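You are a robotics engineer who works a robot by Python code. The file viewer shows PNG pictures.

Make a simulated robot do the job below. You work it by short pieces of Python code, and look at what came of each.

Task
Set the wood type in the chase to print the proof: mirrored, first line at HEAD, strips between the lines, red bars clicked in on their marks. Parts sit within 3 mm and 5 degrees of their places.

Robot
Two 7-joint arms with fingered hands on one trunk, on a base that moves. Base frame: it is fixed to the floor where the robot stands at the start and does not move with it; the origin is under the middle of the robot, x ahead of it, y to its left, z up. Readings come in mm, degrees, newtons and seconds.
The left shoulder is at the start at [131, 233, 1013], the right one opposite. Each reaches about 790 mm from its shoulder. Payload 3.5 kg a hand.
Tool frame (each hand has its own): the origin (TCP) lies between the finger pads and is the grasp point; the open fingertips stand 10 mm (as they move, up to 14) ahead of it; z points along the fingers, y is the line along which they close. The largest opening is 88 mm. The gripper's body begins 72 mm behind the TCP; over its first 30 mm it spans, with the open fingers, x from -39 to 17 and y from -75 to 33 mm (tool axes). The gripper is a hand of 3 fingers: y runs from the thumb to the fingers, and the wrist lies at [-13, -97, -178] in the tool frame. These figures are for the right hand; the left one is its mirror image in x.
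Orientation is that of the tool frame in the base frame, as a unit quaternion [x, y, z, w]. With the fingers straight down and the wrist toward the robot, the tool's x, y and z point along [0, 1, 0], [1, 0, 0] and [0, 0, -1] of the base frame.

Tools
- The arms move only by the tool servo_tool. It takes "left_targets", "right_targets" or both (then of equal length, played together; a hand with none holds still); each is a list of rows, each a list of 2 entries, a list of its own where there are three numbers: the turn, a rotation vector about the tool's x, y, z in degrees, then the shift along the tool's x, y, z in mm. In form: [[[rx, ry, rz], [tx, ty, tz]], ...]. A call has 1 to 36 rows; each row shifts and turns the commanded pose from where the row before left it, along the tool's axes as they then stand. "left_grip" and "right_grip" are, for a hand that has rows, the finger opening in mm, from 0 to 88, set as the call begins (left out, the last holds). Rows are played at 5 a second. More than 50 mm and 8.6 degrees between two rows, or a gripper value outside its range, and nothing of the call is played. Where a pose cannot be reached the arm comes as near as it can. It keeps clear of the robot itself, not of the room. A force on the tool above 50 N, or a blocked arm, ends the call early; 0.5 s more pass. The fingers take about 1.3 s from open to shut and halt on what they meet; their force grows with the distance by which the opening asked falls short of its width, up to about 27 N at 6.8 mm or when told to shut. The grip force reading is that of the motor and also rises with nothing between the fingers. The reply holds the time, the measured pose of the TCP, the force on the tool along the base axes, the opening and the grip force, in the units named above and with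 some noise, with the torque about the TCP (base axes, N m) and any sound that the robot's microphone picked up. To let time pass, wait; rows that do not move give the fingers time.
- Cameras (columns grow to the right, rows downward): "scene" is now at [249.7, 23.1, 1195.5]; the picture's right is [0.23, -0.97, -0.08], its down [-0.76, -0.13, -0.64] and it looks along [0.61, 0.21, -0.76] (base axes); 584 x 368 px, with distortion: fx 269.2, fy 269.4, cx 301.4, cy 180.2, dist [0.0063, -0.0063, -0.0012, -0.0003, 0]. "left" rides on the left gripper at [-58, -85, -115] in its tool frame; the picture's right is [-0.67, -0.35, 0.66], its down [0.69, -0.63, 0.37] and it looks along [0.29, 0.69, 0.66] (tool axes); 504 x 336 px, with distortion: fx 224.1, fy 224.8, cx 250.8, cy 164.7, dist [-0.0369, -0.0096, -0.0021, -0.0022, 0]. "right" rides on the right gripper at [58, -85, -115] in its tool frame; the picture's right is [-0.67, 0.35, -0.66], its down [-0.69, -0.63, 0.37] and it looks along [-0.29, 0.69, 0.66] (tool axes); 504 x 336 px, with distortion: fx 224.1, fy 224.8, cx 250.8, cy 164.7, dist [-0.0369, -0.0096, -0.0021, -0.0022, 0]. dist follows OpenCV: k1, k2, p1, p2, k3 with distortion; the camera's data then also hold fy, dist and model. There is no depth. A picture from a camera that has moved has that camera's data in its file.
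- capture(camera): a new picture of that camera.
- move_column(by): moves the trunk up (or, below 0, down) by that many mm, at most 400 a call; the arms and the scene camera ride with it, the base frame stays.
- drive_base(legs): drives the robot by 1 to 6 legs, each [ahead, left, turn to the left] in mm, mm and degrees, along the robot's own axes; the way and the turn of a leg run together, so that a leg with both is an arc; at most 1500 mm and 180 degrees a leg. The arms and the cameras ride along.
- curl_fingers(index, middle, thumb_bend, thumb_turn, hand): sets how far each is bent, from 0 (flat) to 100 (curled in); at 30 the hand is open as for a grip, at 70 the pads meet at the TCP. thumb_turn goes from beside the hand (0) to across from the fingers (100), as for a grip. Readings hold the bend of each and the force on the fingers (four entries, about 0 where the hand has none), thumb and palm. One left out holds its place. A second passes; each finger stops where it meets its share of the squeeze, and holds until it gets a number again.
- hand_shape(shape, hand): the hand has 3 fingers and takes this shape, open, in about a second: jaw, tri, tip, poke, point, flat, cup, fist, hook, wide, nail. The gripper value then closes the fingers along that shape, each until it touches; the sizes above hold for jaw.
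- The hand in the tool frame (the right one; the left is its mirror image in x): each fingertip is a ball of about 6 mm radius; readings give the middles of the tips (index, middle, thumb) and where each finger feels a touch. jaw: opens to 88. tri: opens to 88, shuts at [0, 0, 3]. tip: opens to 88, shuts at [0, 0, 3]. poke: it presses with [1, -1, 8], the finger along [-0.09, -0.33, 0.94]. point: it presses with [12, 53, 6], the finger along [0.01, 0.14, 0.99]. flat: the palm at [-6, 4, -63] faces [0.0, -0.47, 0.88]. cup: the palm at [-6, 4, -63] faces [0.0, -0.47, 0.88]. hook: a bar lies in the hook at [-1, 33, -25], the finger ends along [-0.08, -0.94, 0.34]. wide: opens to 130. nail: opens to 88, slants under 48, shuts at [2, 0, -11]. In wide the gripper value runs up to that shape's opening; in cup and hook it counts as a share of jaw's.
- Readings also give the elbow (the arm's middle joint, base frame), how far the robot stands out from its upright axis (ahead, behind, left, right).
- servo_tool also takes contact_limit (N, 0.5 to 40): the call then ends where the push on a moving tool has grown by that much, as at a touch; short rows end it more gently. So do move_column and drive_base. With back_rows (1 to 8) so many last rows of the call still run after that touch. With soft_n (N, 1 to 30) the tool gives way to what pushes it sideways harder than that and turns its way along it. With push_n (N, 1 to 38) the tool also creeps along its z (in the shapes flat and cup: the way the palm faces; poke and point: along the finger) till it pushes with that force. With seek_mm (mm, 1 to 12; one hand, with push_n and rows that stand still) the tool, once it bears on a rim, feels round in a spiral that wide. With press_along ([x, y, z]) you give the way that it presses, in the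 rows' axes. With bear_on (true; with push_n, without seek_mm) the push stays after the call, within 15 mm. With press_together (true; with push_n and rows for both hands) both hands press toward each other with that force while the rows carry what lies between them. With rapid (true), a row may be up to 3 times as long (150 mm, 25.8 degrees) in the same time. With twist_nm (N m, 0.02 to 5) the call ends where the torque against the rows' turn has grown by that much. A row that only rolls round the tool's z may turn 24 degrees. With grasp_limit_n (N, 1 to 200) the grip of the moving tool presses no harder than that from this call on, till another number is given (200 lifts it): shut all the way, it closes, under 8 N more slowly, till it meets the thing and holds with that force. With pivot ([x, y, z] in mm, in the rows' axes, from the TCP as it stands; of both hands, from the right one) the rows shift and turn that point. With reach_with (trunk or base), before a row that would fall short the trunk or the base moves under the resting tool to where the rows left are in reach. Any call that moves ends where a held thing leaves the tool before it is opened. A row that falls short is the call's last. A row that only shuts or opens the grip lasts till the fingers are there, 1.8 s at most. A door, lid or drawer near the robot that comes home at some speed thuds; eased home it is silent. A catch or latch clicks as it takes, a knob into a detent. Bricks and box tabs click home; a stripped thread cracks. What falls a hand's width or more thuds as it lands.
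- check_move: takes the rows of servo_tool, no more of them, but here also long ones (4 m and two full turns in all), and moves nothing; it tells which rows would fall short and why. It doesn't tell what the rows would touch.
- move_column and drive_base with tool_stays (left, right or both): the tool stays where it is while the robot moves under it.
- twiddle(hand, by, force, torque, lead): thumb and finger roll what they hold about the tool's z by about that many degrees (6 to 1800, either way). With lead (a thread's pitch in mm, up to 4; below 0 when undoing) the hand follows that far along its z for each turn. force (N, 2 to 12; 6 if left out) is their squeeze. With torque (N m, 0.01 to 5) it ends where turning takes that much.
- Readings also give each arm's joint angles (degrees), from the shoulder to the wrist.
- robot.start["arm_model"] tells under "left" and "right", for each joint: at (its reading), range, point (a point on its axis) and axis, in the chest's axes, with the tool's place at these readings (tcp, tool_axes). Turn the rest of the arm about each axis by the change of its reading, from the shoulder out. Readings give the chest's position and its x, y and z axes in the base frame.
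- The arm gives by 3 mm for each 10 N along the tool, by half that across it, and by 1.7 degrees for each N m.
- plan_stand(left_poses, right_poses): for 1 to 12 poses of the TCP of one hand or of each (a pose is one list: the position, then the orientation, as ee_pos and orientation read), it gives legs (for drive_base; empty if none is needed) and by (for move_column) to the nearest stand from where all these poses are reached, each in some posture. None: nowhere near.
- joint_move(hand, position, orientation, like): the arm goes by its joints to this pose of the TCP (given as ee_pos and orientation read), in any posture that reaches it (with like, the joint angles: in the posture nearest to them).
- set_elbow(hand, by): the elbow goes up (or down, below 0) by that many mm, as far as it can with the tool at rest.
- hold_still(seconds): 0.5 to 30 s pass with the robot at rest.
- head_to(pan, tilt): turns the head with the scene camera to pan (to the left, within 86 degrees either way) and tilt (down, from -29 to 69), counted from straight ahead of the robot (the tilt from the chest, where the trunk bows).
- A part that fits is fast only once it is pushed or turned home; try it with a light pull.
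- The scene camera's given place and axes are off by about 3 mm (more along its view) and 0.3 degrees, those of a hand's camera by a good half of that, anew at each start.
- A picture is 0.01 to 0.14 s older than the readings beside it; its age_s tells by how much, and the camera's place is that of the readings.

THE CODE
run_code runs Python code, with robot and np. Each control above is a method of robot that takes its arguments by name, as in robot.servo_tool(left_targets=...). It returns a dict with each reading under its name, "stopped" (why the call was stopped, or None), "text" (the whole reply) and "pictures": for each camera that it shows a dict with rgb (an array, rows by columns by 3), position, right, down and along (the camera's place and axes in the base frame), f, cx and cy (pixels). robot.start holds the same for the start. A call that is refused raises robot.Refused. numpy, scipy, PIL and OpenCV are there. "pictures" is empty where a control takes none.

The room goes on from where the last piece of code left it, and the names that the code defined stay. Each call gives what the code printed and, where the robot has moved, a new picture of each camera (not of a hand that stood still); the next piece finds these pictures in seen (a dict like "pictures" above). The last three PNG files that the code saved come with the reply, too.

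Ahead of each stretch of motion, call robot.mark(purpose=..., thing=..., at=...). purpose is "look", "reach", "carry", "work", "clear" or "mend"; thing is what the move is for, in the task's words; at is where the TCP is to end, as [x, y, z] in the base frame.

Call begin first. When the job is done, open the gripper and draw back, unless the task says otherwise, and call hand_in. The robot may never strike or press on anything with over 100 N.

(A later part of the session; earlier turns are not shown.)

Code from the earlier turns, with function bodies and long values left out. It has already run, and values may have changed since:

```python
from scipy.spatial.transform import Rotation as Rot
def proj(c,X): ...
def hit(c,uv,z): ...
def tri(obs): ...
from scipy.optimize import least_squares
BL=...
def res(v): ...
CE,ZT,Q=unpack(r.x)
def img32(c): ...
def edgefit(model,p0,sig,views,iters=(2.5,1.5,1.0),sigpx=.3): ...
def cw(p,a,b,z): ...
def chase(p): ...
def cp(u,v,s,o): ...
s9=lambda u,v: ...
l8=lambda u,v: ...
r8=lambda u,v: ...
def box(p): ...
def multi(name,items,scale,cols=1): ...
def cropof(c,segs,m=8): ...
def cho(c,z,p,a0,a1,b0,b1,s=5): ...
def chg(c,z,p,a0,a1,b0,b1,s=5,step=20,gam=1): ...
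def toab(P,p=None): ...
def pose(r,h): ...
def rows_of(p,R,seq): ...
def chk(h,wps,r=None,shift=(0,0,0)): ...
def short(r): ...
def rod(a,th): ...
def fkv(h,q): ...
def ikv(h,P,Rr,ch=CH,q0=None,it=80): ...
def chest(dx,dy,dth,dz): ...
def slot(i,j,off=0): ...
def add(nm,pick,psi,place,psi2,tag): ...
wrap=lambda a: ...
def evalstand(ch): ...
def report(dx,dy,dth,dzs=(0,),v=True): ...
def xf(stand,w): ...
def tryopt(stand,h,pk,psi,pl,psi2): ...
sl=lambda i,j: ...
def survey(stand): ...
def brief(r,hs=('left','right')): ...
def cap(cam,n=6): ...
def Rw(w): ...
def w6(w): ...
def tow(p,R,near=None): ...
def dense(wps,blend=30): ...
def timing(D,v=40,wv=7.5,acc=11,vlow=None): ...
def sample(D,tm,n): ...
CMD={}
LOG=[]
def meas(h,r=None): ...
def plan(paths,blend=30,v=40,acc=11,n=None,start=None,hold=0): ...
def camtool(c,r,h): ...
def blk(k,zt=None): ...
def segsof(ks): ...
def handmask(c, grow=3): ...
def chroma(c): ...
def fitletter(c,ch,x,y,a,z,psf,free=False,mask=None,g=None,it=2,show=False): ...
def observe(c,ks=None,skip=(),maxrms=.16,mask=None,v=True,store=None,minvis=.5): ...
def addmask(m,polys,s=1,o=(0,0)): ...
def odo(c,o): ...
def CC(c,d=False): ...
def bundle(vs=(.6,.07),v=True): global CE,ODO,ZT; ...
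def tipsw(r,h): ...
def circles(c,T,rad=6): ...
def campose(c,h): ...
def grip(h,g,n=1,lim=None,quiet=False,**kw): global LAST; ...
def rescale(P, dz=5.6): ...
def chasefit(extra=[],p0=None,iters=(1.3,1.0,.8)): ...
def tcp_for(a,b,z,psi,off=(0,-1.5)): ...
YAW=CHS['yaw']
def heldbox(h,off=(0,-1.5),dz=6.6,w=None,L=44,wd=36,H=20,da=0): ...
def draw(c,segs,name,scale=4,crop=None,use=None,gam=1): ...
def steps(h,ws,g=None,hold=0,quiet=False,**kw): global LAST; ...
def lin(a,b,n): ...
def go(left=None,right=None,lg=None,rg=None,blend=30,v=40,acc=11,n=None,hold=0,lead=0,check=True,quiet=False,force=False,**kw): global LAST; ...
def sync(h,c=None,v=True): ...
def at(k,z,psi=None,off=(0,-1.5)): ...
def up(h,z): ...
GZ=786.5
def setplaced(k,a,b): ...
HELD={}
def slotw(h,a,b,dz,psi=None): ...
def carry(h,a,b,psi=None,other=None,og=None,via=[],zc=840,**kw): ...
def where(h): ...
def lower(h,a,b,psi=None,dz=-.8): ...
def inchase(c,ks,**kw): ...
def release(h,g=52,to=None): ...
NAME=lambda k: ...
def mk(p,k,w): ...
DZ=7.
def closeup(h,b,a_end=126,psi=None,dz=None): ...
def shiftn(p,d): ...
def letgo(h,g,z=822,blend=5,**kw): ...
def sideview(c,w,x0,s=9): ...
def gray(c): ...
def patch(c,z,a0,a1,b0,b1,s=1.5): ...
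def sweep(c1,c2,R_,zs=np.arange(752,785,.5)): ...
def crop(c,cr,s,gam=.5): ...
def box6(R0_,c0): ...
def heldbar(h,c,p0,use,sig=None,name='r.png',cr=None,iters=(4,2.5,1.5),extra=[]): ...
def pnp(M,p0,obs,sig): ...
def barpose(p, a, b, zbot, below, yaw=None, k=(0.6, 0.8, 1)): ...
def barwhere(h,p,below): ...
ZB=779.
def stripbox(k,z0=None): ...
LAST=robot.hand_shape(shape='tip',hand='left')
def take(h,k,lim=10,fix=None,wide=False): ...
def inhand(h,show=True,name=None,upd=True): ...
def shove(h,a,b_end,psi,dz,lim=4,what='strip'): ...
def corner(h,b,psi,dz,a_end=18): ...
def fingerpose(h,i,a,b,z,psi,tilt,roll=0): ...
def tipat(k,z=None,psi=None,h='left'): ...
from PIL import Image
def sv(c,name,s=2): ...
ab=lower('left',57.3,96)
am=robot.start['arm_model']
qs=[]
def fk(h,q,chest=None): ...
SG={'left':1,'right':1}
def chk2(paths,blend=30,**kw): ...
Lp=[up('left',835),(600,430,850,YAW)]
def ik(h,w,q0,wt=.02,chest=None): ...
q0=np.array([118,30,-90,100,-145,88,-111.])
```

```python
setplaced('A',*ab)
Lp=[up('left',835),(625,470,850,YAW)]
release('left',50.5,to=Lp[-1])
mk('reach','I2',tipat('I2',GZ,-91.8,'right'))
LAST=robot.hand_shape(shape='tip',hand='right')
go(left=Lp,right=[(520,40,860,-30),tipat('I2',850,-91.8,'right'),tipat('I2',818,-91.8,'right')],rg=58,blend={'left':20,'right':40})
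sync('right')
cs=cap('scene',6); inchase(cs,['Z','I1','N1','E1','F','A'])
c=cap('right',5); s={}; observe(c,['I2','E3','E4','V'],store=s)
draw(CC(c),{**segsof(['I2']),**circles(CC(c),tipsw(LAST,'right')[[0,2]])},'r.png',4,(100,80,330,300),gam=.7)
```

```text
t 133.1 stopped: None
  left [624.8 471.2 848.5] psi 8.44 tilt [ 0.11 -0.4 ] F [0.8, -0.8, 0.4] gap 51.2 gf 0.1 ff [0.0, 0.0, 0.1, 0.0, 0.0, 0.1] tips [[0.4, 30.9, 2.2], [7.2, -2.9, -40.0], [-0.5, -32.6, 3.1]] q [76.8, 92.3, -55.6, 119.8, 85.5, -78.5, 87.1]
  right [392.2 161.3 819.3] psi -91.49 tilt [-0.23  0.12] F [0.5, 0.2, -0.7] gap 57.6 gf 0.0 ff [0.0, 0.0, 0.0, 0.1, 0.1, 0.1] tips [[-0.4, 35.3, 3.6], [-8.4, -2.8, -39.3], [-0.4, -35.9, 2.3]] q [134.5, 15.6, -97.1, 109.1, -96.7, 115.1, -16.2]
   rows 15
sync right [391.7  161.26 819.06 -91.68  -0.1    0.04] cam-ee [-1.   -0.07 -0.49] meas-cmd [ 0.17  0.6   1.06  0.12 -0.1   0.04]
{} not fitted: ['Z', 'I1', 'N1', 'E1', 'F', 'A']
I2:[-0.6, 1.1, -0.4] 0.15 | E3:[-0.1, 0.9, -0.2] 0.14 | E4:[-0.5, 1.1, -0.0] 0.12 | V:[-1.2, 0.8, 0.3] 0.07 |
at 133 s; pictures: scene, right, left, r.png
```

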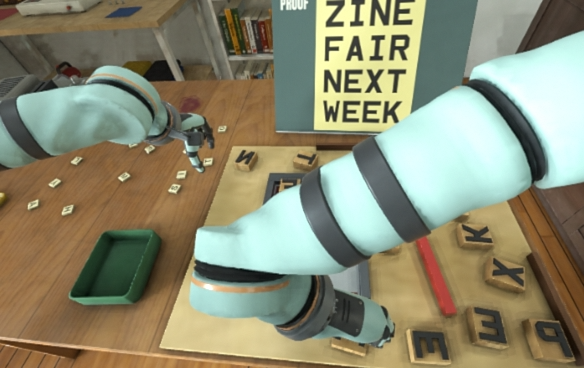

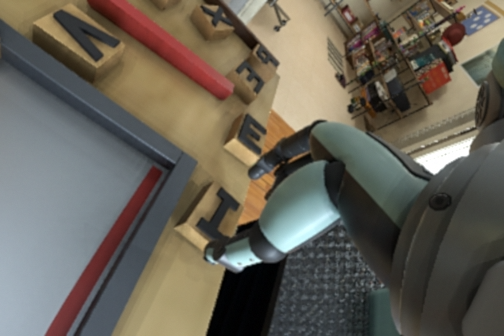

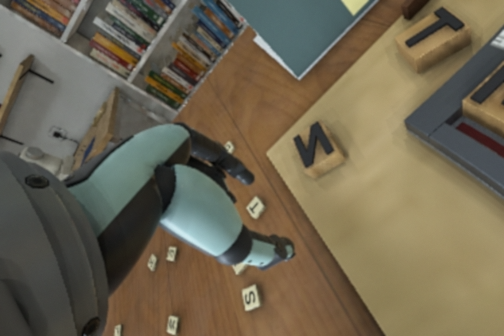

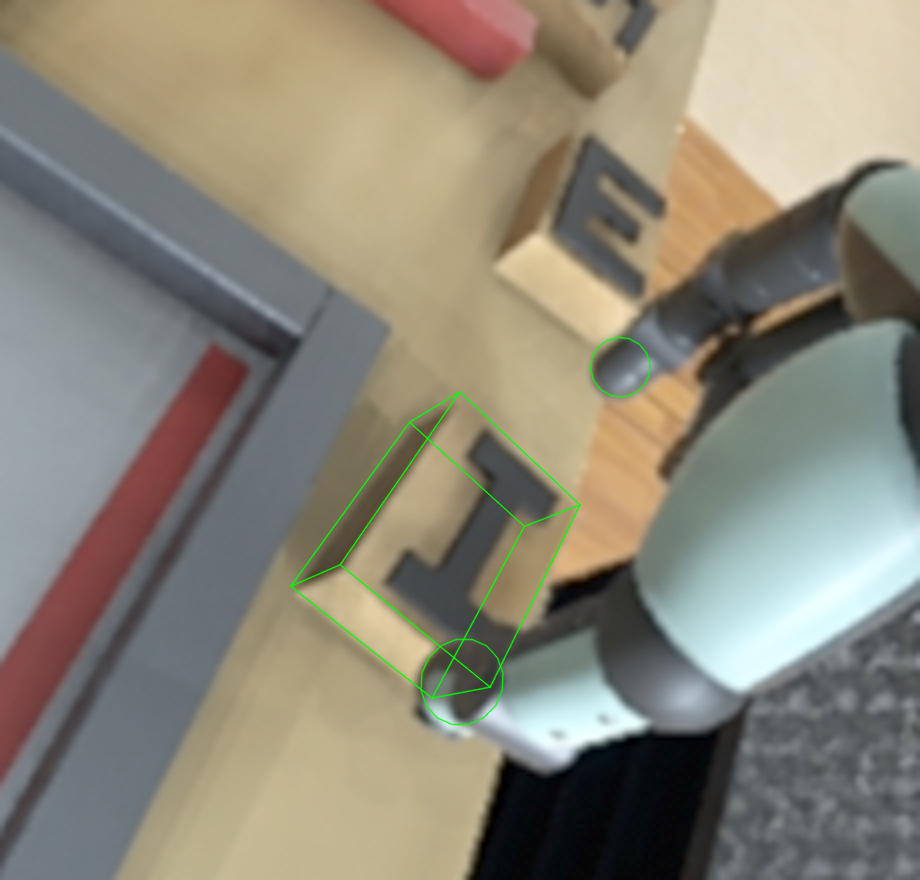

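```python
BL['I2']=[s['I2'][0]+.4,s['I2'][1],s['I2'][2]]; psi=BL['I2'][2]-180
go(right=[tipat('I2',GZ,psi,'right')],v=14,acc=5,check=False); sync('right')
take('right','I2')
carry('right',95.5,96)
c=inhand('right'); where('right')
```

```text
t 134.4 stopped: None
  right [391.  161.4 786.3] psi -92.18 tilt [-0.35 -0.11] F [0.2, 0.5, 1.2] gap 57.6 gf 0.1 ff [0.1, 0.0, 0.1, 0.0, 0.1, 0.1] tips [[-0.4, 35.3, 3.6], [-8.4, -2.8, -39.3], [-0.4, -35.9, 2.3]] q [130.7, 12.9, -99.6, 107.8, -98.7, 112.3, -13.3]
   rows 5
sync right [391.54 161.86 785.72 -92.2   -0.28  -0.03] cam-ee [ 1.09  0.93 -1.15] meas-cmd [ 0.21  0.11 -0.78  0.01 -0.28 -0.03]
t 136.0 stopped: None
  right [391.  161.4 786.3] psi -92.06 tilt [-0.35 -0.11] F [-0.1, 0.2, 0.3] gap 38.1 gf 10.1 ff [9.2, 0.0, 0.0, 0.0, 9.2, 0.0] tips [[-0.3, 23.6, 3.4], [-7.2, -3.6, -45.8], [-0.3, -27.6, 3.2]] q [130.7, 12.9, -99.6, 107.8, -98.7, 112.2, -13.2]
  >> left_mean force: [-0.12, -0.02, 0.12]
  >> right_mean force: [-0.12, -0.06, -0.06]
  >> right_touch: [[0.2, 21.5, 2.7], -, [-0.5, -22.6, 2.9]]
held {'k': 'I2', 'off': (0.19583719041379438, -2.0), 'hz': 13.724066538709849, 'wide': False} was at y -0.9
t 140.1 stopped: None
  right [548.6 265.7 818.5] psi 8.51 tilt [-0.19  0.31] F [-0.6, -1.3, 0.4] gap 38.0 gf 10.4 ff [9.2, 0.1, 0.1, 0.1, 9.1, 0.0] tips [[0.2, 23.8, 3.3], [-7.4, -1.7, -49.4], [-0.3, -27.6, 3.2]] q [138.3, 20.3, -107.3, 102.8, -127.7, 71.4, -87.3]
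  >> right_touch: [[1.1, 20.7, 3.1], -, [0.5, -22.7, 2.4]]
   rows 18
sync right [549.07 265.33 818.73   8.45  -0.02   0.27] cam-ee [ 0.94 -0.74  0.47] meas-cmd [ 0.86 -0.49 -0.99  0.   -0.02  0.27]
in hand: off [ 0.06 -0.5 ] was [ 0.2 -2. ] yaw 0.77 ['0:pB n8 +0.11/0.05', '0:pT n8 -0.13/0.16', '0:sB n3 -0.11/0.08', '0:sT n3 +0.12/0.13']
block a,b [94.82 94.47] over bed 26.01 yaw 0.0
at 140 s; pictures: scene, right, r.png
```

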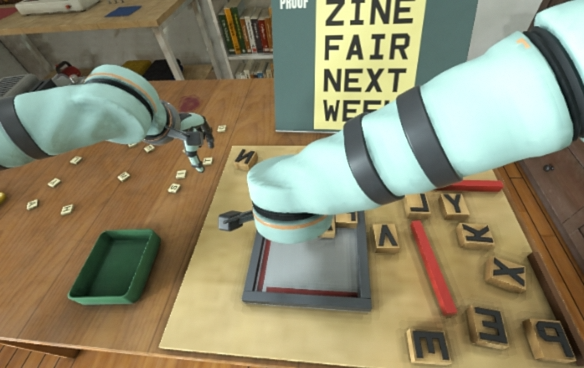

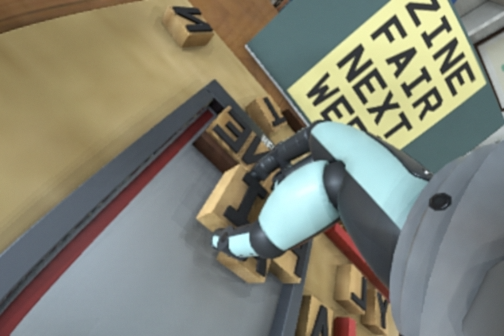

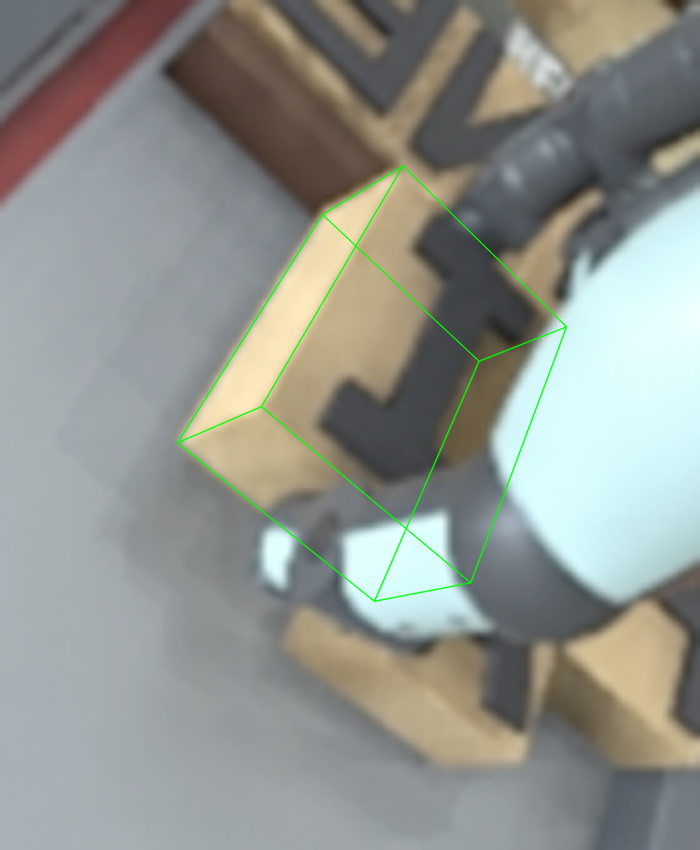

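```python
cc=CC(c)
p,rep=edgefit(box,blk('A',ZT+DZ),dict(x=2,y=2,yaw=2,L=.01,w=.01,zt=.01,zb=.01),[(cc,['sB',('sT',0.05,.6),'v-11','v-1-1'])],iters=(2.5,1.5,1.2),sigpx=.6); print(toab((p['x'],p['y'])),p['yaw']-YAW,rep)
draw(cc,{**box(p),**{'s'+k:v for k,v in box(stripbox('S1',ZB)).items()}},'r.png',5,(180,110,330,310),gam=.7); print(BL['S1'],toab(BL['S1']))
```

```text
[57.30484551 94.98985318] -0.11148048800061261 ['0:sB n6 -0.10/0.23', '0:sT n3 -0.06/0.31', '0:v-11 n2 +0.15/0.11', '0:v-1-1 n2 -0.44/0.72']
[np.float64(543.1540633761026), np.float64(242.01758405379695), np.float64(8.450188665709543)] [ 72.5 102.5]
at 140 s; pictures: r.png
```

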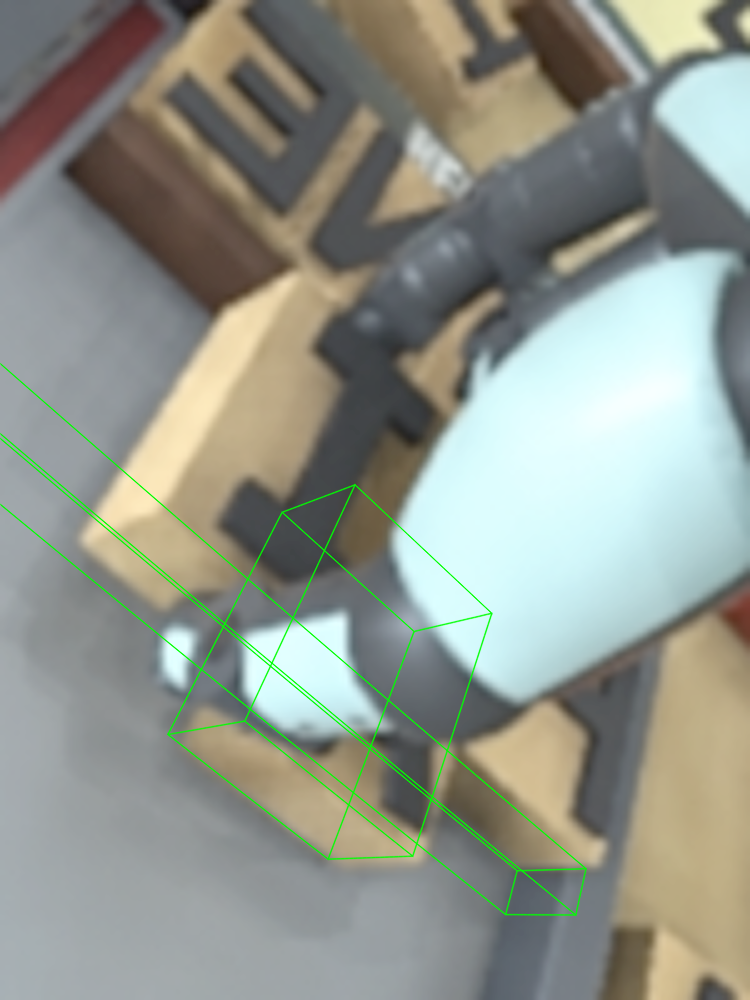

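```python
setplaced('A',57.3,95); setplaced('S1',72,48.6)
ab=lower('right',96.3,95.7); setplaced('I2',*ab)
assert abs(ab[0]-96.3)<2 and LAST['right_ft_force'][2]<12
def Rat(z): return at('R',z,None,off=(2.5,-2.5))
print(np.round(Rat(GZ),1),BL['R'])
release('right',50.5)
mk('reach','R',Rat(GZ))
go(right=[up('right',838),Rat(845),Rat(818)],blend=24); sync('right')
c=cap('right',5); s={}; observe(c,['R','W','Y','L','E2'],store=s)
draw(CC(c),{**segsof(['R','W']),**circles(CC(c),tipsw(LAST,'right')[[0,2]])},'r.png',4,(100,80,330,320),gam=.7)
cs=cap('scene',6); inchase(cs,['Z','I1','N1','E1','F','A','I2'])
```

```text
t 141.2 stopped: None
  right [547.9 267.  792.7] psi 8.44 tilt [-0.11  0.4 ] F [-0.3, 0.8, -0.4] gap 38.0 gf 9.8 ff [9.3, 0.0, 0.0, 0.0, 9.2, 0.0] tips [[0.2, 23.8, 3.3], [-7.4, -1.7, -49.4], [-0.3, -27.6, 3.2]] q [135.9, 17.9, -108.9, 102.1, -130.8, 70.9, -84.0]
  >> right_touch: [[0.8, 20.7, 3.1], -, [-0.1, -22.8, 3.5]]
   rows 4
sync right [547.66 266.87 792.58   8.43  -0.02   0.27] cam-ee [-0.48 -0.26 -0.24] meas-cmd [ 0.02  0.25  0.65 -0.02 -0.02  0.27]
block a,b [96.55 95.64] over bed -0.15 yaw -0.02
[729.2  12.  786.5 -66.9] [np.float64(730.5621097691098), np.float64(15.322686413221728), np.float64(-66.94958681094025)]
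t 146.0 stopped: None
  right [728.5  12.1 819.6] psi -66.82 tilt [-0.43 -0.2 ] F [-0.1, -0.9, 0.0] gap 50.8 gf 0.1 ff [0.0, 0.0, 0.0, 0.0, 0.0, 0.0] tips [[0.4, 32.1, 3.8], [-6.8, -3.5, -40.1], [0.7, -32.2, 3.3]] q [129.4, 30.6, -123.7, 68.9, -110.8, 95.2, -84.4]
   rows 15
sync right [729.08  11.84 820.08 -66.95  -0.46  -0.17] cam-ee [ 1.15 -0.53  0.96] meas-cmd [-0.16 -0.21  2.08  0.   -0.46 -0.17]
R:[-0.4, -0.6, -2.2] 0.22 BAD | W:[0.1, -0.3, 0.8] 0.13 | Y:[0.3, -0.3, 0.1] 0.08 | 
{'Z': ([18.6, 22.5], -0.5), 'I1': ([54.4, 22.5], 0.3), 'N1': ([90.5, 22.9], -0.4), 'E1': ([126.7, 22.4], 1.0), 'F': ([17.8, 75.4], 0.5), 'A': ([56.1, 95.4], 2.0), 'I2': ([96.1, 95.5], 0.4)} not fitted: []
at 146 s; pictures: scene, right, r.png
```

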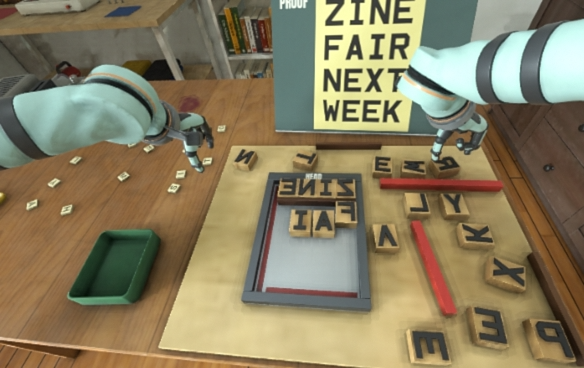

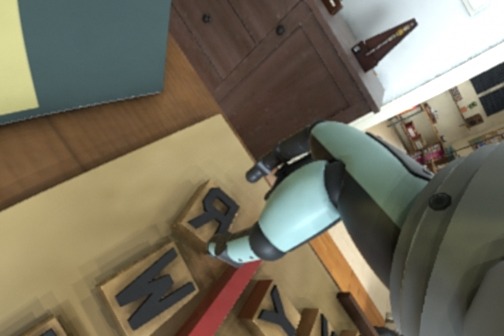

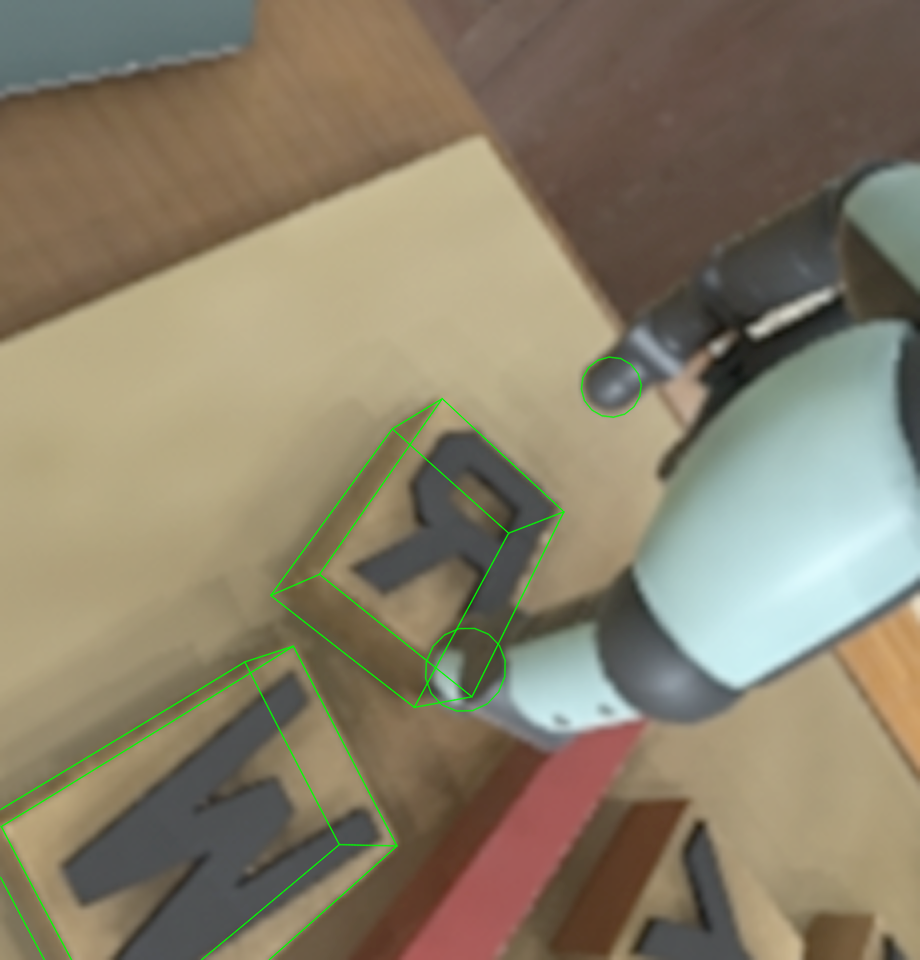

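```python
BL['R']=[BL['R'][0]-.2,BL['R'][1]-.3,-67.3]
r=go(right=[Rat(GZ)],v=14,acc=5,check=False,contact_limit=4); sync('right')
assert not r['stopped']
take('right','R')
carry('right',135.3,95.7)
c=inhand('right'); where('right')
```

```text
t 147.8 stopped: None
  right [729.5  12.9 785.1] psi -67.27 tilt [-0.05  0.22] F [0.5, 0.3, 1.3] gap 50.8 gf 0.0 ff [0.0, 0.0, 0.0, 0.0, 0.0, 0.0] tips [[0.4, 32.1, 3.8], [-6.8, -3.5, -40.1], [0.7, -32.2, 3.3]] q [125.7, 29.2, -123.5, 67.9, -111.8, 92.7, -80.8]
   rows 5
sync right [729.59  13.34 785.48 -67.26   0.01   0.13] cam-ee [0.17 0.88 0.76] meas-cmd [ 0.57  1.59 -1.02  0.04  0.01  0.13]
t 149.1 stopped: None
  right [729.6  12.6 785.3] psi -67.40 tilt [0.29 0.29] F [-0.1, 0.6, 0.8] gap 37.8 gf 10.5 ff [9.0, 0.1, 0.1, 0.0, 9.1, 0.0] tips [[0.1, 24.7, 3.6], [-6.3, -2.7, -44.5], [-0.2, -27.6, 3.1]] q [125.6, 29.6, -123.3, 67.9, -111.6, 92.5, -81.0]
  >> left_mean force: [-0.02, -0.27, -0.09]
  >> right_mean force: [0.05, 0.0, 0.16]
  >> right_touch: [[0.1, 22.1, 4.3], -, [-0.1, -23.0, 2.5]]
held {'k': 'R', 'off': (1.366397721867251, -1.450000000000001), 'hz': 13.481884088582547, 'wide': False} was at y -1.3
t 152.5 stopped: None
  right [541.3 302.8 820.5] psi 8.44 tilt [-0.17  0.15] F [0.1, -0.5, -0.6] gap 37.9 gf 9.4 ff [10.2, 0.0, 0.0, 0.0, 10.1, 0.1] tips [[-0.3, 23.8, 3.2], [-6.9, -2.0, -48.1], [0.6, -27.1, 2.8]] q [140.0, 14.1, -105.5, 96.1, -123.9, 72.7, -89.3]
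  >> right_touch: [[-0.3, 20.3, 3.4], -, [-0.4, -22.8, 2.2]]
   rows 15
sync right [541.96 303.11 821.08   8.39  -0.22   0.17] cam-ee [1.31 0.62 1.16] meas-cmd [-0.33 -0.89  1.6  -0.06 -0.22  0.17]
in hand: off [ 2.3  -1.12] was [ 1.37 -1.45] yaw 0.82 ['0:pB n8 -0.19/0.07', '0:pT n7 +0.19/0.10', '0:sB n3 -0.40/0.05', '0:sT n3 +0.39/0.08']
block a,b [134.94  95.99] over bed 28.6 yaw -0.06
at 152 s; pictures: scene, right, r.png
```

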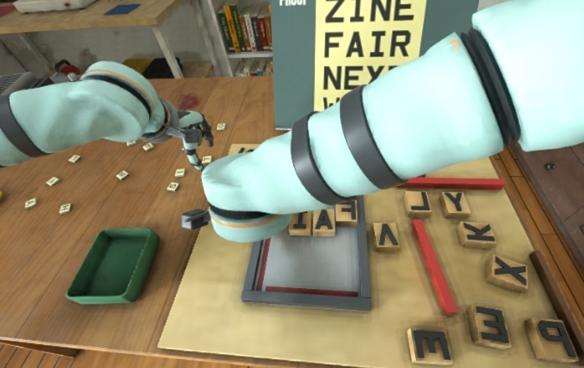

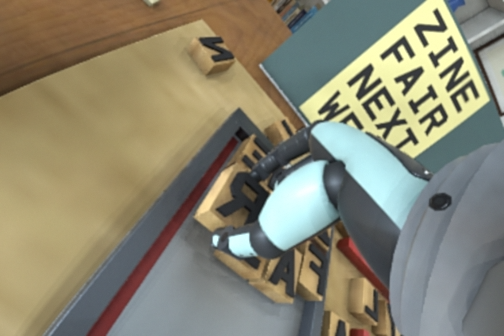

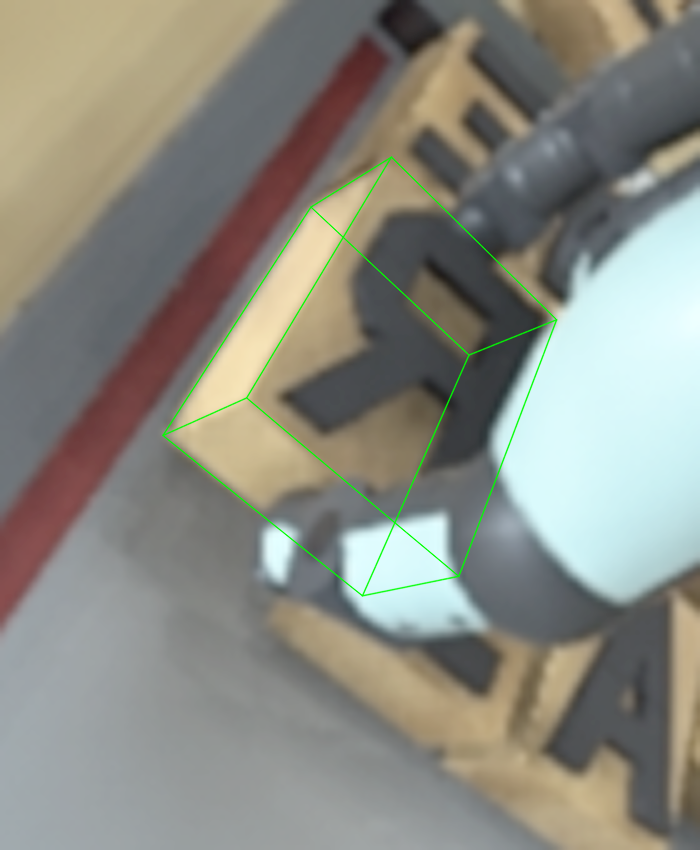

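```python
ab=lower('right',135.8,95.5,dz=.5)
assert LAST['right_ft_force'][2]<8
ab=closeup('right',95.3)
c=cap('right',4); draw(CC(c),box(heldbox('right',HELD['right']['off'],23-HELD['right']['hz'])),'r.png',5,(180,110,340,310),gam=.7)
```

```text
t 154.0 stopped: None
  right [541.  302.  793.8] psi 8.44 tilt [0.32 0.02] F [-0.3, -0.6, -0.1] gap 37.9 gf 10.6 ff [10.2, 0.1, 0.0, 0.1, 10.1, 0.0] tips [[-0.3, 23.8, 3.2], [-6.9, -2.0, -48.1], [0.6, -27.1, 2.8]] q [137.3, 11.9, -107.3, 95.0, -126.2, 71.5, -86.9]
  >> right_touch: [[-0.2, 21.3, 3.2], -, [0.1, -22.7, 1.6]]
   rows 5
sync right [541.1  302.68 793.78   8.33   0.38   0.07] cam-ee [ 0.2   1.36 -0.04] meas-cmd [-1.22 -1.35  0.8  -0.12  0.38  0.07]
block a,b [134.64  96.9 ] over bed 1.3 yaw -0.12
block a,b [134.64  96.9 ] over bed 1.3 yaw -0.12
t 156.9 stopped: stopped in row 10 (right hand): the force on the tool changed by as much as was asked; the commanded pose now lies on the row's line, as far along as the tool got
  right [543.9 293.1 794.6] psi 8.51 tilt [-0.1   0.24] F [0.0, 2.2, -0.6] gap 38.2 gf 9.5 ff [10.3, 0.1, 0.0, 0.1, 9.9, 0.0] tips [[0.9, 24.8, 3.5], [-6.9, -2.0, -48.1], [0.5, -26.8, 1.7]] q [137.4, 13.8, -107.9, 97.2, -127.4, 71.1, -85.8]
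  >> right_touch: [[1.4, 20.3, 3.0], -, [1.4, -22.3, 2.1]]
sync right [544.5  293.19 794.82   8.39  -0.1    0.12] cam-ee [1.19 0.17 0.44] meas-cmd [ 0.03  2.28  1.04 -0.06 -0.1   0.12]
block a,b [124.75  94.94] over bed 2.34 yaw -0.06
at 157 s; pictures: scene, right, r.png
```

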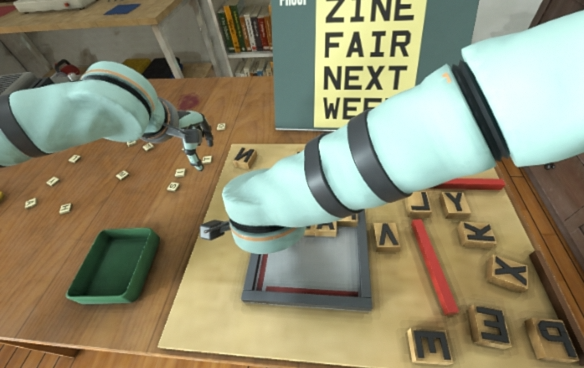

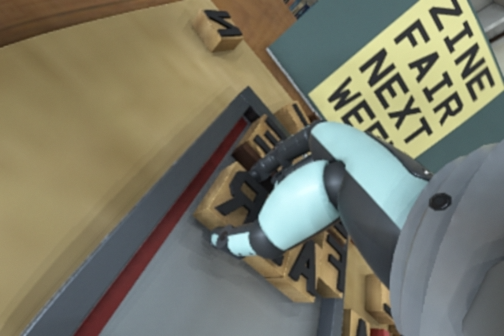

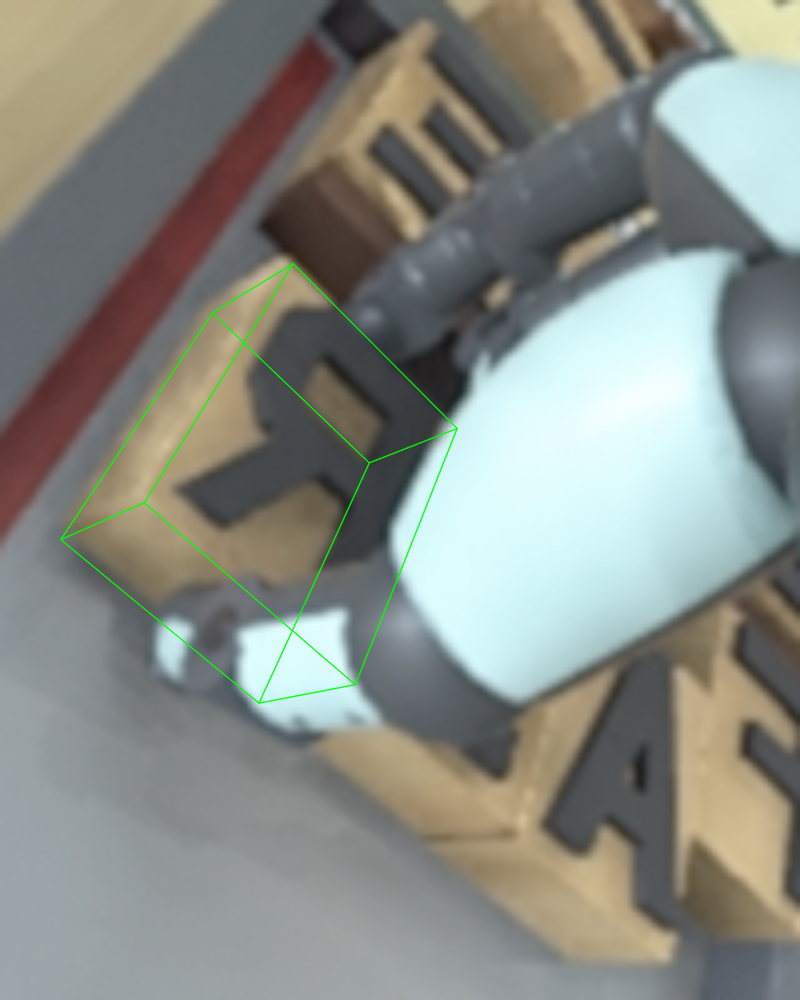

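```python
setplaced('R',126,95)
QN={'right':np.array([118,30,-90,100,-145,88,-111.]),'left':np.array([95,51,-75,110,100,-110,120.])}
def reach(h,w):
    best=None
    for d7 in(0,-70,70):
        q0=QN[h].copy(); q0[6]=np.clip(q0[6]+d7,-165,165); q,e,pts=ik(h,w,q0)
        rg=np.array(am[h]['range']); m=np.minimum(q-rg[:,0],rg[:,1]-q)
        if best is None or (e-m.min()*.01)<best[0]: best=(e-m.min()*.01,q,e,m,pts)
    _,q,e,m,pts=best; return f"q{q.round(0).astype(int).tolist()} err {e:.1f} margin {m.min():.0f}(j{m.argmin()+1}) elbow {pts[3].round(0).astype(int).tolist()}"
T=lambda a,b,psi,z=795:tcp_for(a,b,z,psi)
for nm,h,w in [('E4 pick','right',tipat('E4',GZ,-178,'right')),('E4 pick','right',tipat('E4',GZ,2,'right')),('E4 pick','left',tipat('E4',GZ,2,'left')),('L3 rev','right',T(74,148,-171.5)),('L3 rev','right',T(54,126,-171.5)),('L4 rev','right',T(57,179,-171.5)),('L4 rev','right',T(93,179,-171.5)),
  ('L3','left',T(74,148,8.5)),('L3','left',T(129,148,8.5)),('L3','left',T(129,148,-171.5)),('L3','right',T(129,148,8.5)),('T pick','left',tipat('T',GZ,-101)),('T pick','right',tipat('T',GZ,-101)),('L4','right',T(20,179,8.5)),('L4','right',T(129,179,8.5)),('L4 rev','left',T(57,179,-171.5)),('L4 rev','left',T(93,179,-171.5)),('E3','left',tipat('E3',GZ,-80)),('E3','right',tipat('E3',GZ,99.7)),('E3','right',tipat('E3',GZ,-80)),('E2','right',tipat('E2',GZ,1)),('E2','left',tipat('E2',GZ,1)),('N2w','left',tipat('N2',GZ,-95.5)),('N2w place','left',T(80,175,-81.5)),('N2w place','left',T(35,126,-81.5)),('S2','left',(764.6,211.4,786,8.5)),('S3','right',(491,-107,786,-81.5)),('S3 place','right',T(72,172,8.5))]:
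    print(nm,h,np.round(w).astype(int).tolist(),reach(h,w))
```

```text
E4 pick right [440, -11, 786, -178] q[97, 63, -81, 116, -93, 110, 34] err 0.0 margin 28(j4) elbow [437, -259, 1022]
E4 pick right [442, -12, 786, 2] q[154, 45, -147, 144, -144, 50, -57] err 28.9 margin 0(j3) elbow [404, -127, 1232]
E4 pick left [442, -11, 786, 2] q[123, 4, -89, 101, 102, -113, 165] err 0.0 margin 7(j7) elbow [459, 245, 1057]
L3 rev right [496, 237, 795, -172] q[104, 11, -71, 64, -112, 132, 21] err 0.0 margin 32(j6) elbow [481, -2, 977]
L3 rev right [521, 220, 795, -172] q[105, 13, -73, 60, -113, 134, 14] err 0.0 margin 30(j6) elbow [484, -8, 985]
L4 rev right [468, 215, 795, -172] q[100, 17, -69, 78, -110, 129, 31] err 0.0 margin 35(j6) elbow [487, -35, 966]
L4 rev right [463, 251, 795, -172] q[102, 10, -68, 70, -112, 130, 30] err 0.0 margin 33(j2) elbow [479, 1, 966]
L3 left [499, 237, 795, 8] q[100, 52, -82, 139, 94, -124, 160] err 0.0 margin 5(j4) elbow [467, 512, 1016]
L3 left [491, 291, 795, 8] q[63, 49, -44, 144, 110, -164, 161] err 2.8 margin 0(j4) elbow [402, 554, 866]
L3 left [488, 291, 795, -172] q[83, 53, -58, 104, 164, -130, -52] err 0.0 margin 0(j5) elbow [445, 542, 950]
L3 right [491, 291, 795, 8] q[133, 14, -101, 105, -136, 84, -85] err 0.0 margin 28(j5) elbow [457, 25, 1120]
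T pick left [705, 294, 786, -101] q[80, 34, -24, 55, 124, -120, -32] err 0.0 margin 40(j5) elbow [465, 465, 906]
T pick right [705, 294, 786, -101] q[117, -14, -91, 11, -135, 120, -75] err 43.3 margin 9(j4) elbow [414, 124, 998]
L4 right [477, 179, 795, 8] q[135, 31, -107, 129, -145, 83, -75] err 0.0 margin 15(j4) elbow [464, -60, 1149]
L4 right [461, 287, 795, 8] q[135, 13, -100, 110, -137, 87, -81] err 0.0 margin 27(j5) elbow [451, 33, 1127]
L4 rev left [468, 215, 795, -172] q[79, 37, -50, 102, 162, -138, -34] err 0.0 margin 2(j5) elbow [461, 475, 902]
L4 rev left [463, 251, 795, -172] q[77, 44, -49, 107, 164, -137, -36] err 0.0 margin 0(j5) elbow [449, 509, 906]
E3 left [401, 62, 786, -80] q[82, 29, -64, 128, 81, -88, 56] err 0.0 margin 16(j4) elbow [468, 429, 893]
E3 right [400, 64, 786, 100] q[147, 57, -144, 140, -157, -5, -117] err 0.0 margin 3(j3) elbow [407, -194, 1199]
E3 right [401, 62, 786, -80] q[122, 31, -98, 130, -120, 122, -22] err 0.0 margin 14(j4) elbow [485, -77, 1089]
E2 right [710, 135, 786, 1] q[119, 37, -105, 85, -132, 66, -110] err 0.0 margin 32(j5) elbow [486, -111, 1078]
E2 left [710, 135, 786, 1] q[102, 31, -78, 80, 78, -89, 105] err 0.0 margin 54(j2) elbow [494, 406, 993]
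N2w left [685, 426, 786, -96] q[69, 43, -10, 60, 130, -133, -29] err 0.0 margin 31(j6) elbow [430, 531, 889]
N2w place left [471, 237, 795, -82] q[66, 64, -45, 133, 103, -74, 17] err 0.0 margin 11(j4) elbow [385, 606, 928]
N2w place left [526, 200, 795, -82] q[72, 53, -47, 119, 104, -79, 15] err 0.0 margin 25(j4) elbow [421, 559, 912]
S2 left [765, 211, 786, 8] q[99, 36, -74, 72, 76, -86, 98] err 0.0 margin 59(j2) elbow [490, 435, 986]
S3 right [491, -107, 786, -82] q[125, 66, -117, 133, -134, 113, -47] err 0.0 margin 11(j4) elbow [420, -248, 1123]
S3 place right [476, 232, 795, 8] q[135, 22, -104, 119, -141, 84, -78] err 0.0 margin 23(j5) elbow [462, -16, 1138]
at 157 s; pictures: none, as the robot has not moved
```

```python
w=CMD['right']; mk('clear','R',up('right',838))
steps('right',[(w[0],w[1]+.4,w[2]-2.4,w[3])],quiet=True)
grip('right',50.5,quiet=True)
S2w=lambda z:(BL['S2'][0],BL['S2'][1],z,YAW)
mk('reach','S2',S2w(786))
P=dict(right=[up('right',842),(490,120,850,-90),tipat('E4',850,-178.2,'right'),tipat('E4',822,-178.2,'right')],left=[(700,400,852,YAW),S2w(850),S2w(816)])
print(chk2(P,blend=24))
go(**P,lg=26,blend=24); sync('left'); sync('right')
c=cap('left',6); draw(CC(c),{**box(stripbox('S2')),**circles(CC(c),tipsw(LAST,'left')[[0,2]])},'l.png',3,gam=.7)
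cs=cap('scene',6); inchase(cs,['Z','I1','N1','E1','F','A','I2','R'])
```

```text
(29, ['every row is in reach'])
t 165.8 stopped: None
  left [763.9 211.4 815.2] psi 8.44 tilt [ 0.1  -0.24] F [-0.2, -0.4, -0.3] gap 26.3 gf 0.1 ff [0.0, 0.0, 0.0, 0.0, 0.1, 0.0] tips [[0.4, 19.1, 3.2], [7.2, -2.9, -40.0], [0.1, -20.1, 2.4]] q [96.6, 36.1, -65.2, 74.8, 76.3, -94.1, 97.6]
  right [440.6 -13.7 821.2] psi -177.73 tilt [ 0.17 -0.16] F [0.7, -0.3, 0.4] gap 51.4 gf 0.1 ff [0.0, 0.1, 0.0, 0.0, 0.0, 0.0] tips [[0.5, 30.8, 2.8], [-7.4, -3.0, -40.1], [-0.2, -32.0, 2.8]] q [118.8, 64.1, -102.0, 117.6, -76.1, 98.9, 31.7]
   rows 29
sync left [764.   211.7  815.08   8.5   -0.02  -0.17] cam-ee [ 0.21  0.6  -0.24] meas-cmd [-0.55  0.28 -0.92  0.05 -0.02 -0.17]
sync right [ 441.61  -13.17  821.41 -177.83    0.13   -0.11] cam-ee [2.03 1.07 0.42] meas-cmd [ 1.75 -1.76 -0.59  0.37  0.13 -0.11]
{'Z': ([18.3, 22.6], -0.2), 'I1': ([54.6, 21.9], 0.0), 'N1': ([90.6, 22.5], -0.6), 'E1': ([126.7, 22.4], 0.3), 'F': ([18.2, 75.2], 0.6), 'A': ([53.7, 95.2], -0.2), 'I2': ([89.7, 94.4], 0.2), 'R': ([125.7, 93.8], -0.4)} not fitted: []
at 166 s; pictures: scene, right, left, l.png
```

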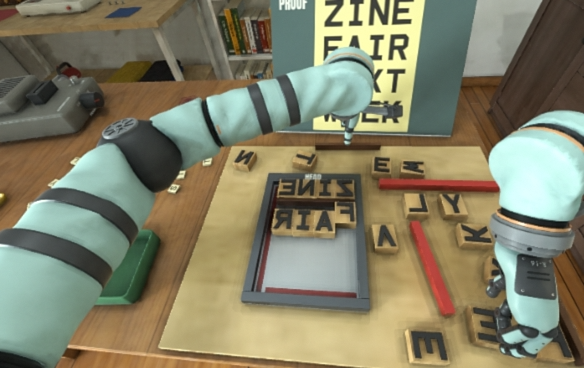

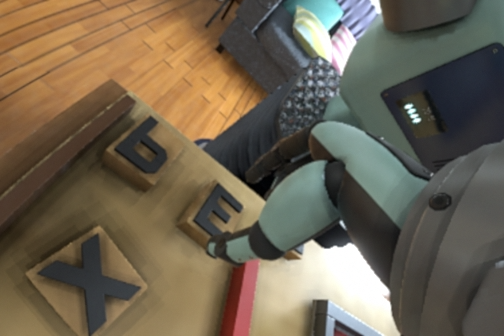

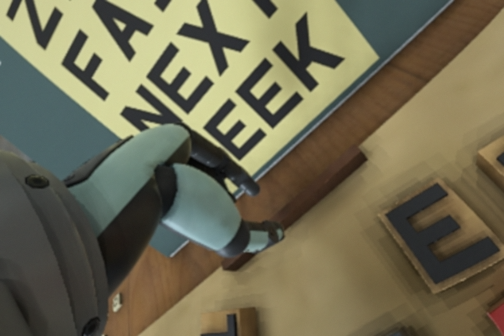

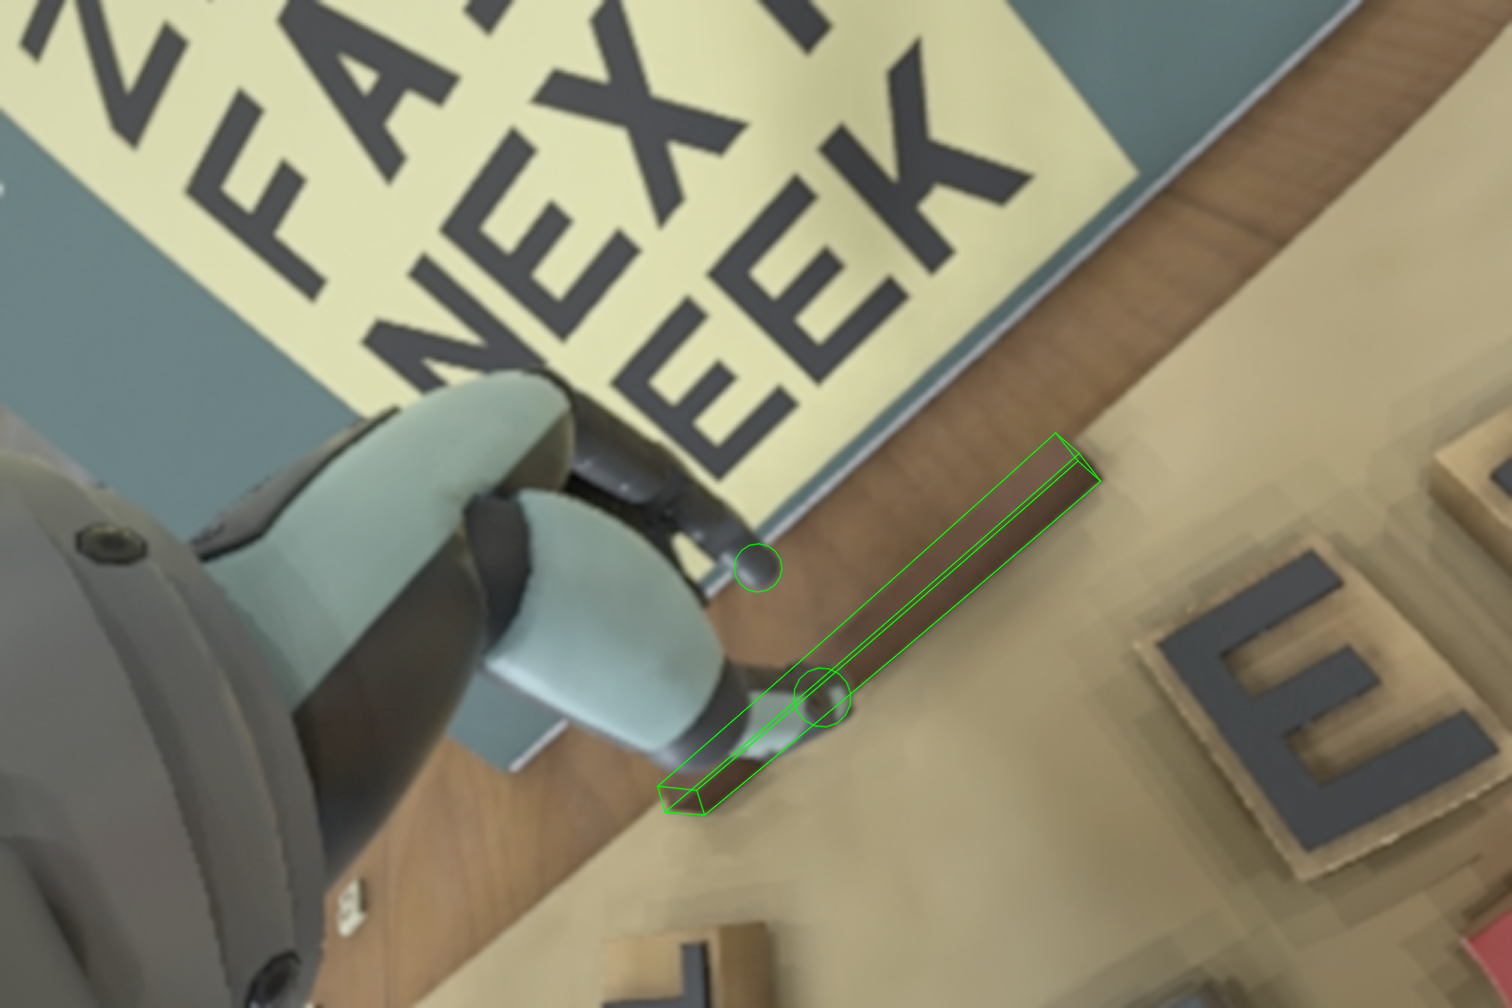

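```python
cc=CC(c); p0=stripbox('S2')
print({k:np.round(proj(cc,np.array(v)),0).tolist() for k,v in box(p0).items() if k[0] in 'pmes'})
p,rep=edgefit(box,p0,dict(x=2,y=2,yaw=1,L=.3,w=.05,zt=.1,zb=.5),[(cc,[('pB',.03,.45),('pB',.85,.97),('mT',.03,.4),'sT','v-11','eB','v11'])],iters=(2.5,1.5,1.2),sigpx=.6)
print({k:round(float(v),2) for k,v in p.items()},rep,toab((p['x'],p['y'])))
draw(cc,box(p),'l.png',6,(200,125,390,290),gam=.6); s={}; observe(c,['E2','T','W'],store=s)
```

```text
{'pT': [[359.0, 151.0], [221.0, 270.0]], 'mT': [[351.0, 144.0], [219.0, 262.0]], 'eT': [[219.0, 262.0], [221.0, 270.0]], 'sT': [[351.0, 144.0], [359.0, 151.0]], 'pB': [[366.0, 160.0], [234.0, 271.0]], 'mB': [[359.0, 153.0], [232.0, 263.0]], 'eB': [[232.0, 263.0], [234.0, 271.0]], 'sB': [[359.0, 153.0], [366.0, 160.0]]}
{'x': 764.06, 'y': 210.22, 'yaw': 98.5, 'L': 143.84, 'w': 7.99, 'zt': 789.96, 'zb': 774.39} ['0:pB n16 -0.03/0.14', '0:pB n3 +0.04/0.05', '0:mT n8 +0.38/0.40', '0:sT n2 -0.04/0.05', '0:v-11 n2 +0.13/0.05', '0:eB n1 +0.40/0.00', '0:v11 n2 -0.30/0.20'] [   8.59049764 -111.33282786]
E2:[-0.3, -0.5, 0.5] 0.13 |
at 166 s; pictures: l.png
```

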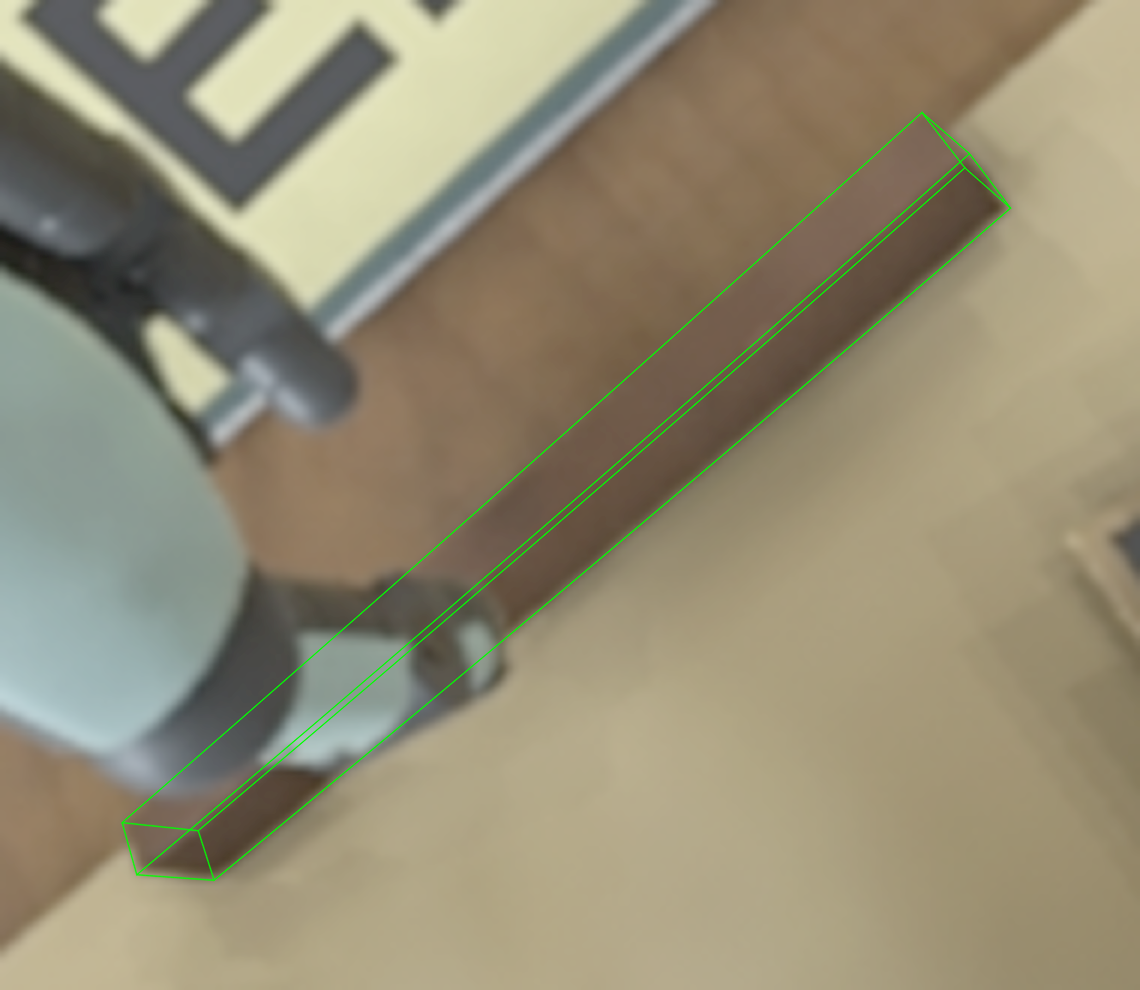

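```python
BL['S2']=[p['x'],p['y'],p['yaw']-90]
print([toab(P).round(0) for P in hit(cc,np.array([[171,257],[257,176],[452,0]],float),761)])
X,e=tri([(cc,np.array([379.5,57.5])),(CC(cs),np.array([408,130.5]))]); print(toab(X).round(0),X[2].round(0),e)
X,e=tri([(cc,np.array([364-77,14+0.])),(CC(cs),np.array([392,91.]))]); print(toab(X).round(0),X[2].round(0),e)
Image.fromarray(sideview(cc,CMD['left'],0)).save('l.png')
```

```text
[array([ 187., -188.]), array([  23., -184.]), array([-205., -169.])]
[-131. -169.] 776.0 [array([ 0.5, -2.5]), array([-0.7,  0.5])]
[-108. -264.] 818.0 [array([-7.1,  3.2]), array([2.8, 1.4])]
at 166 s; pictures: l.png
```

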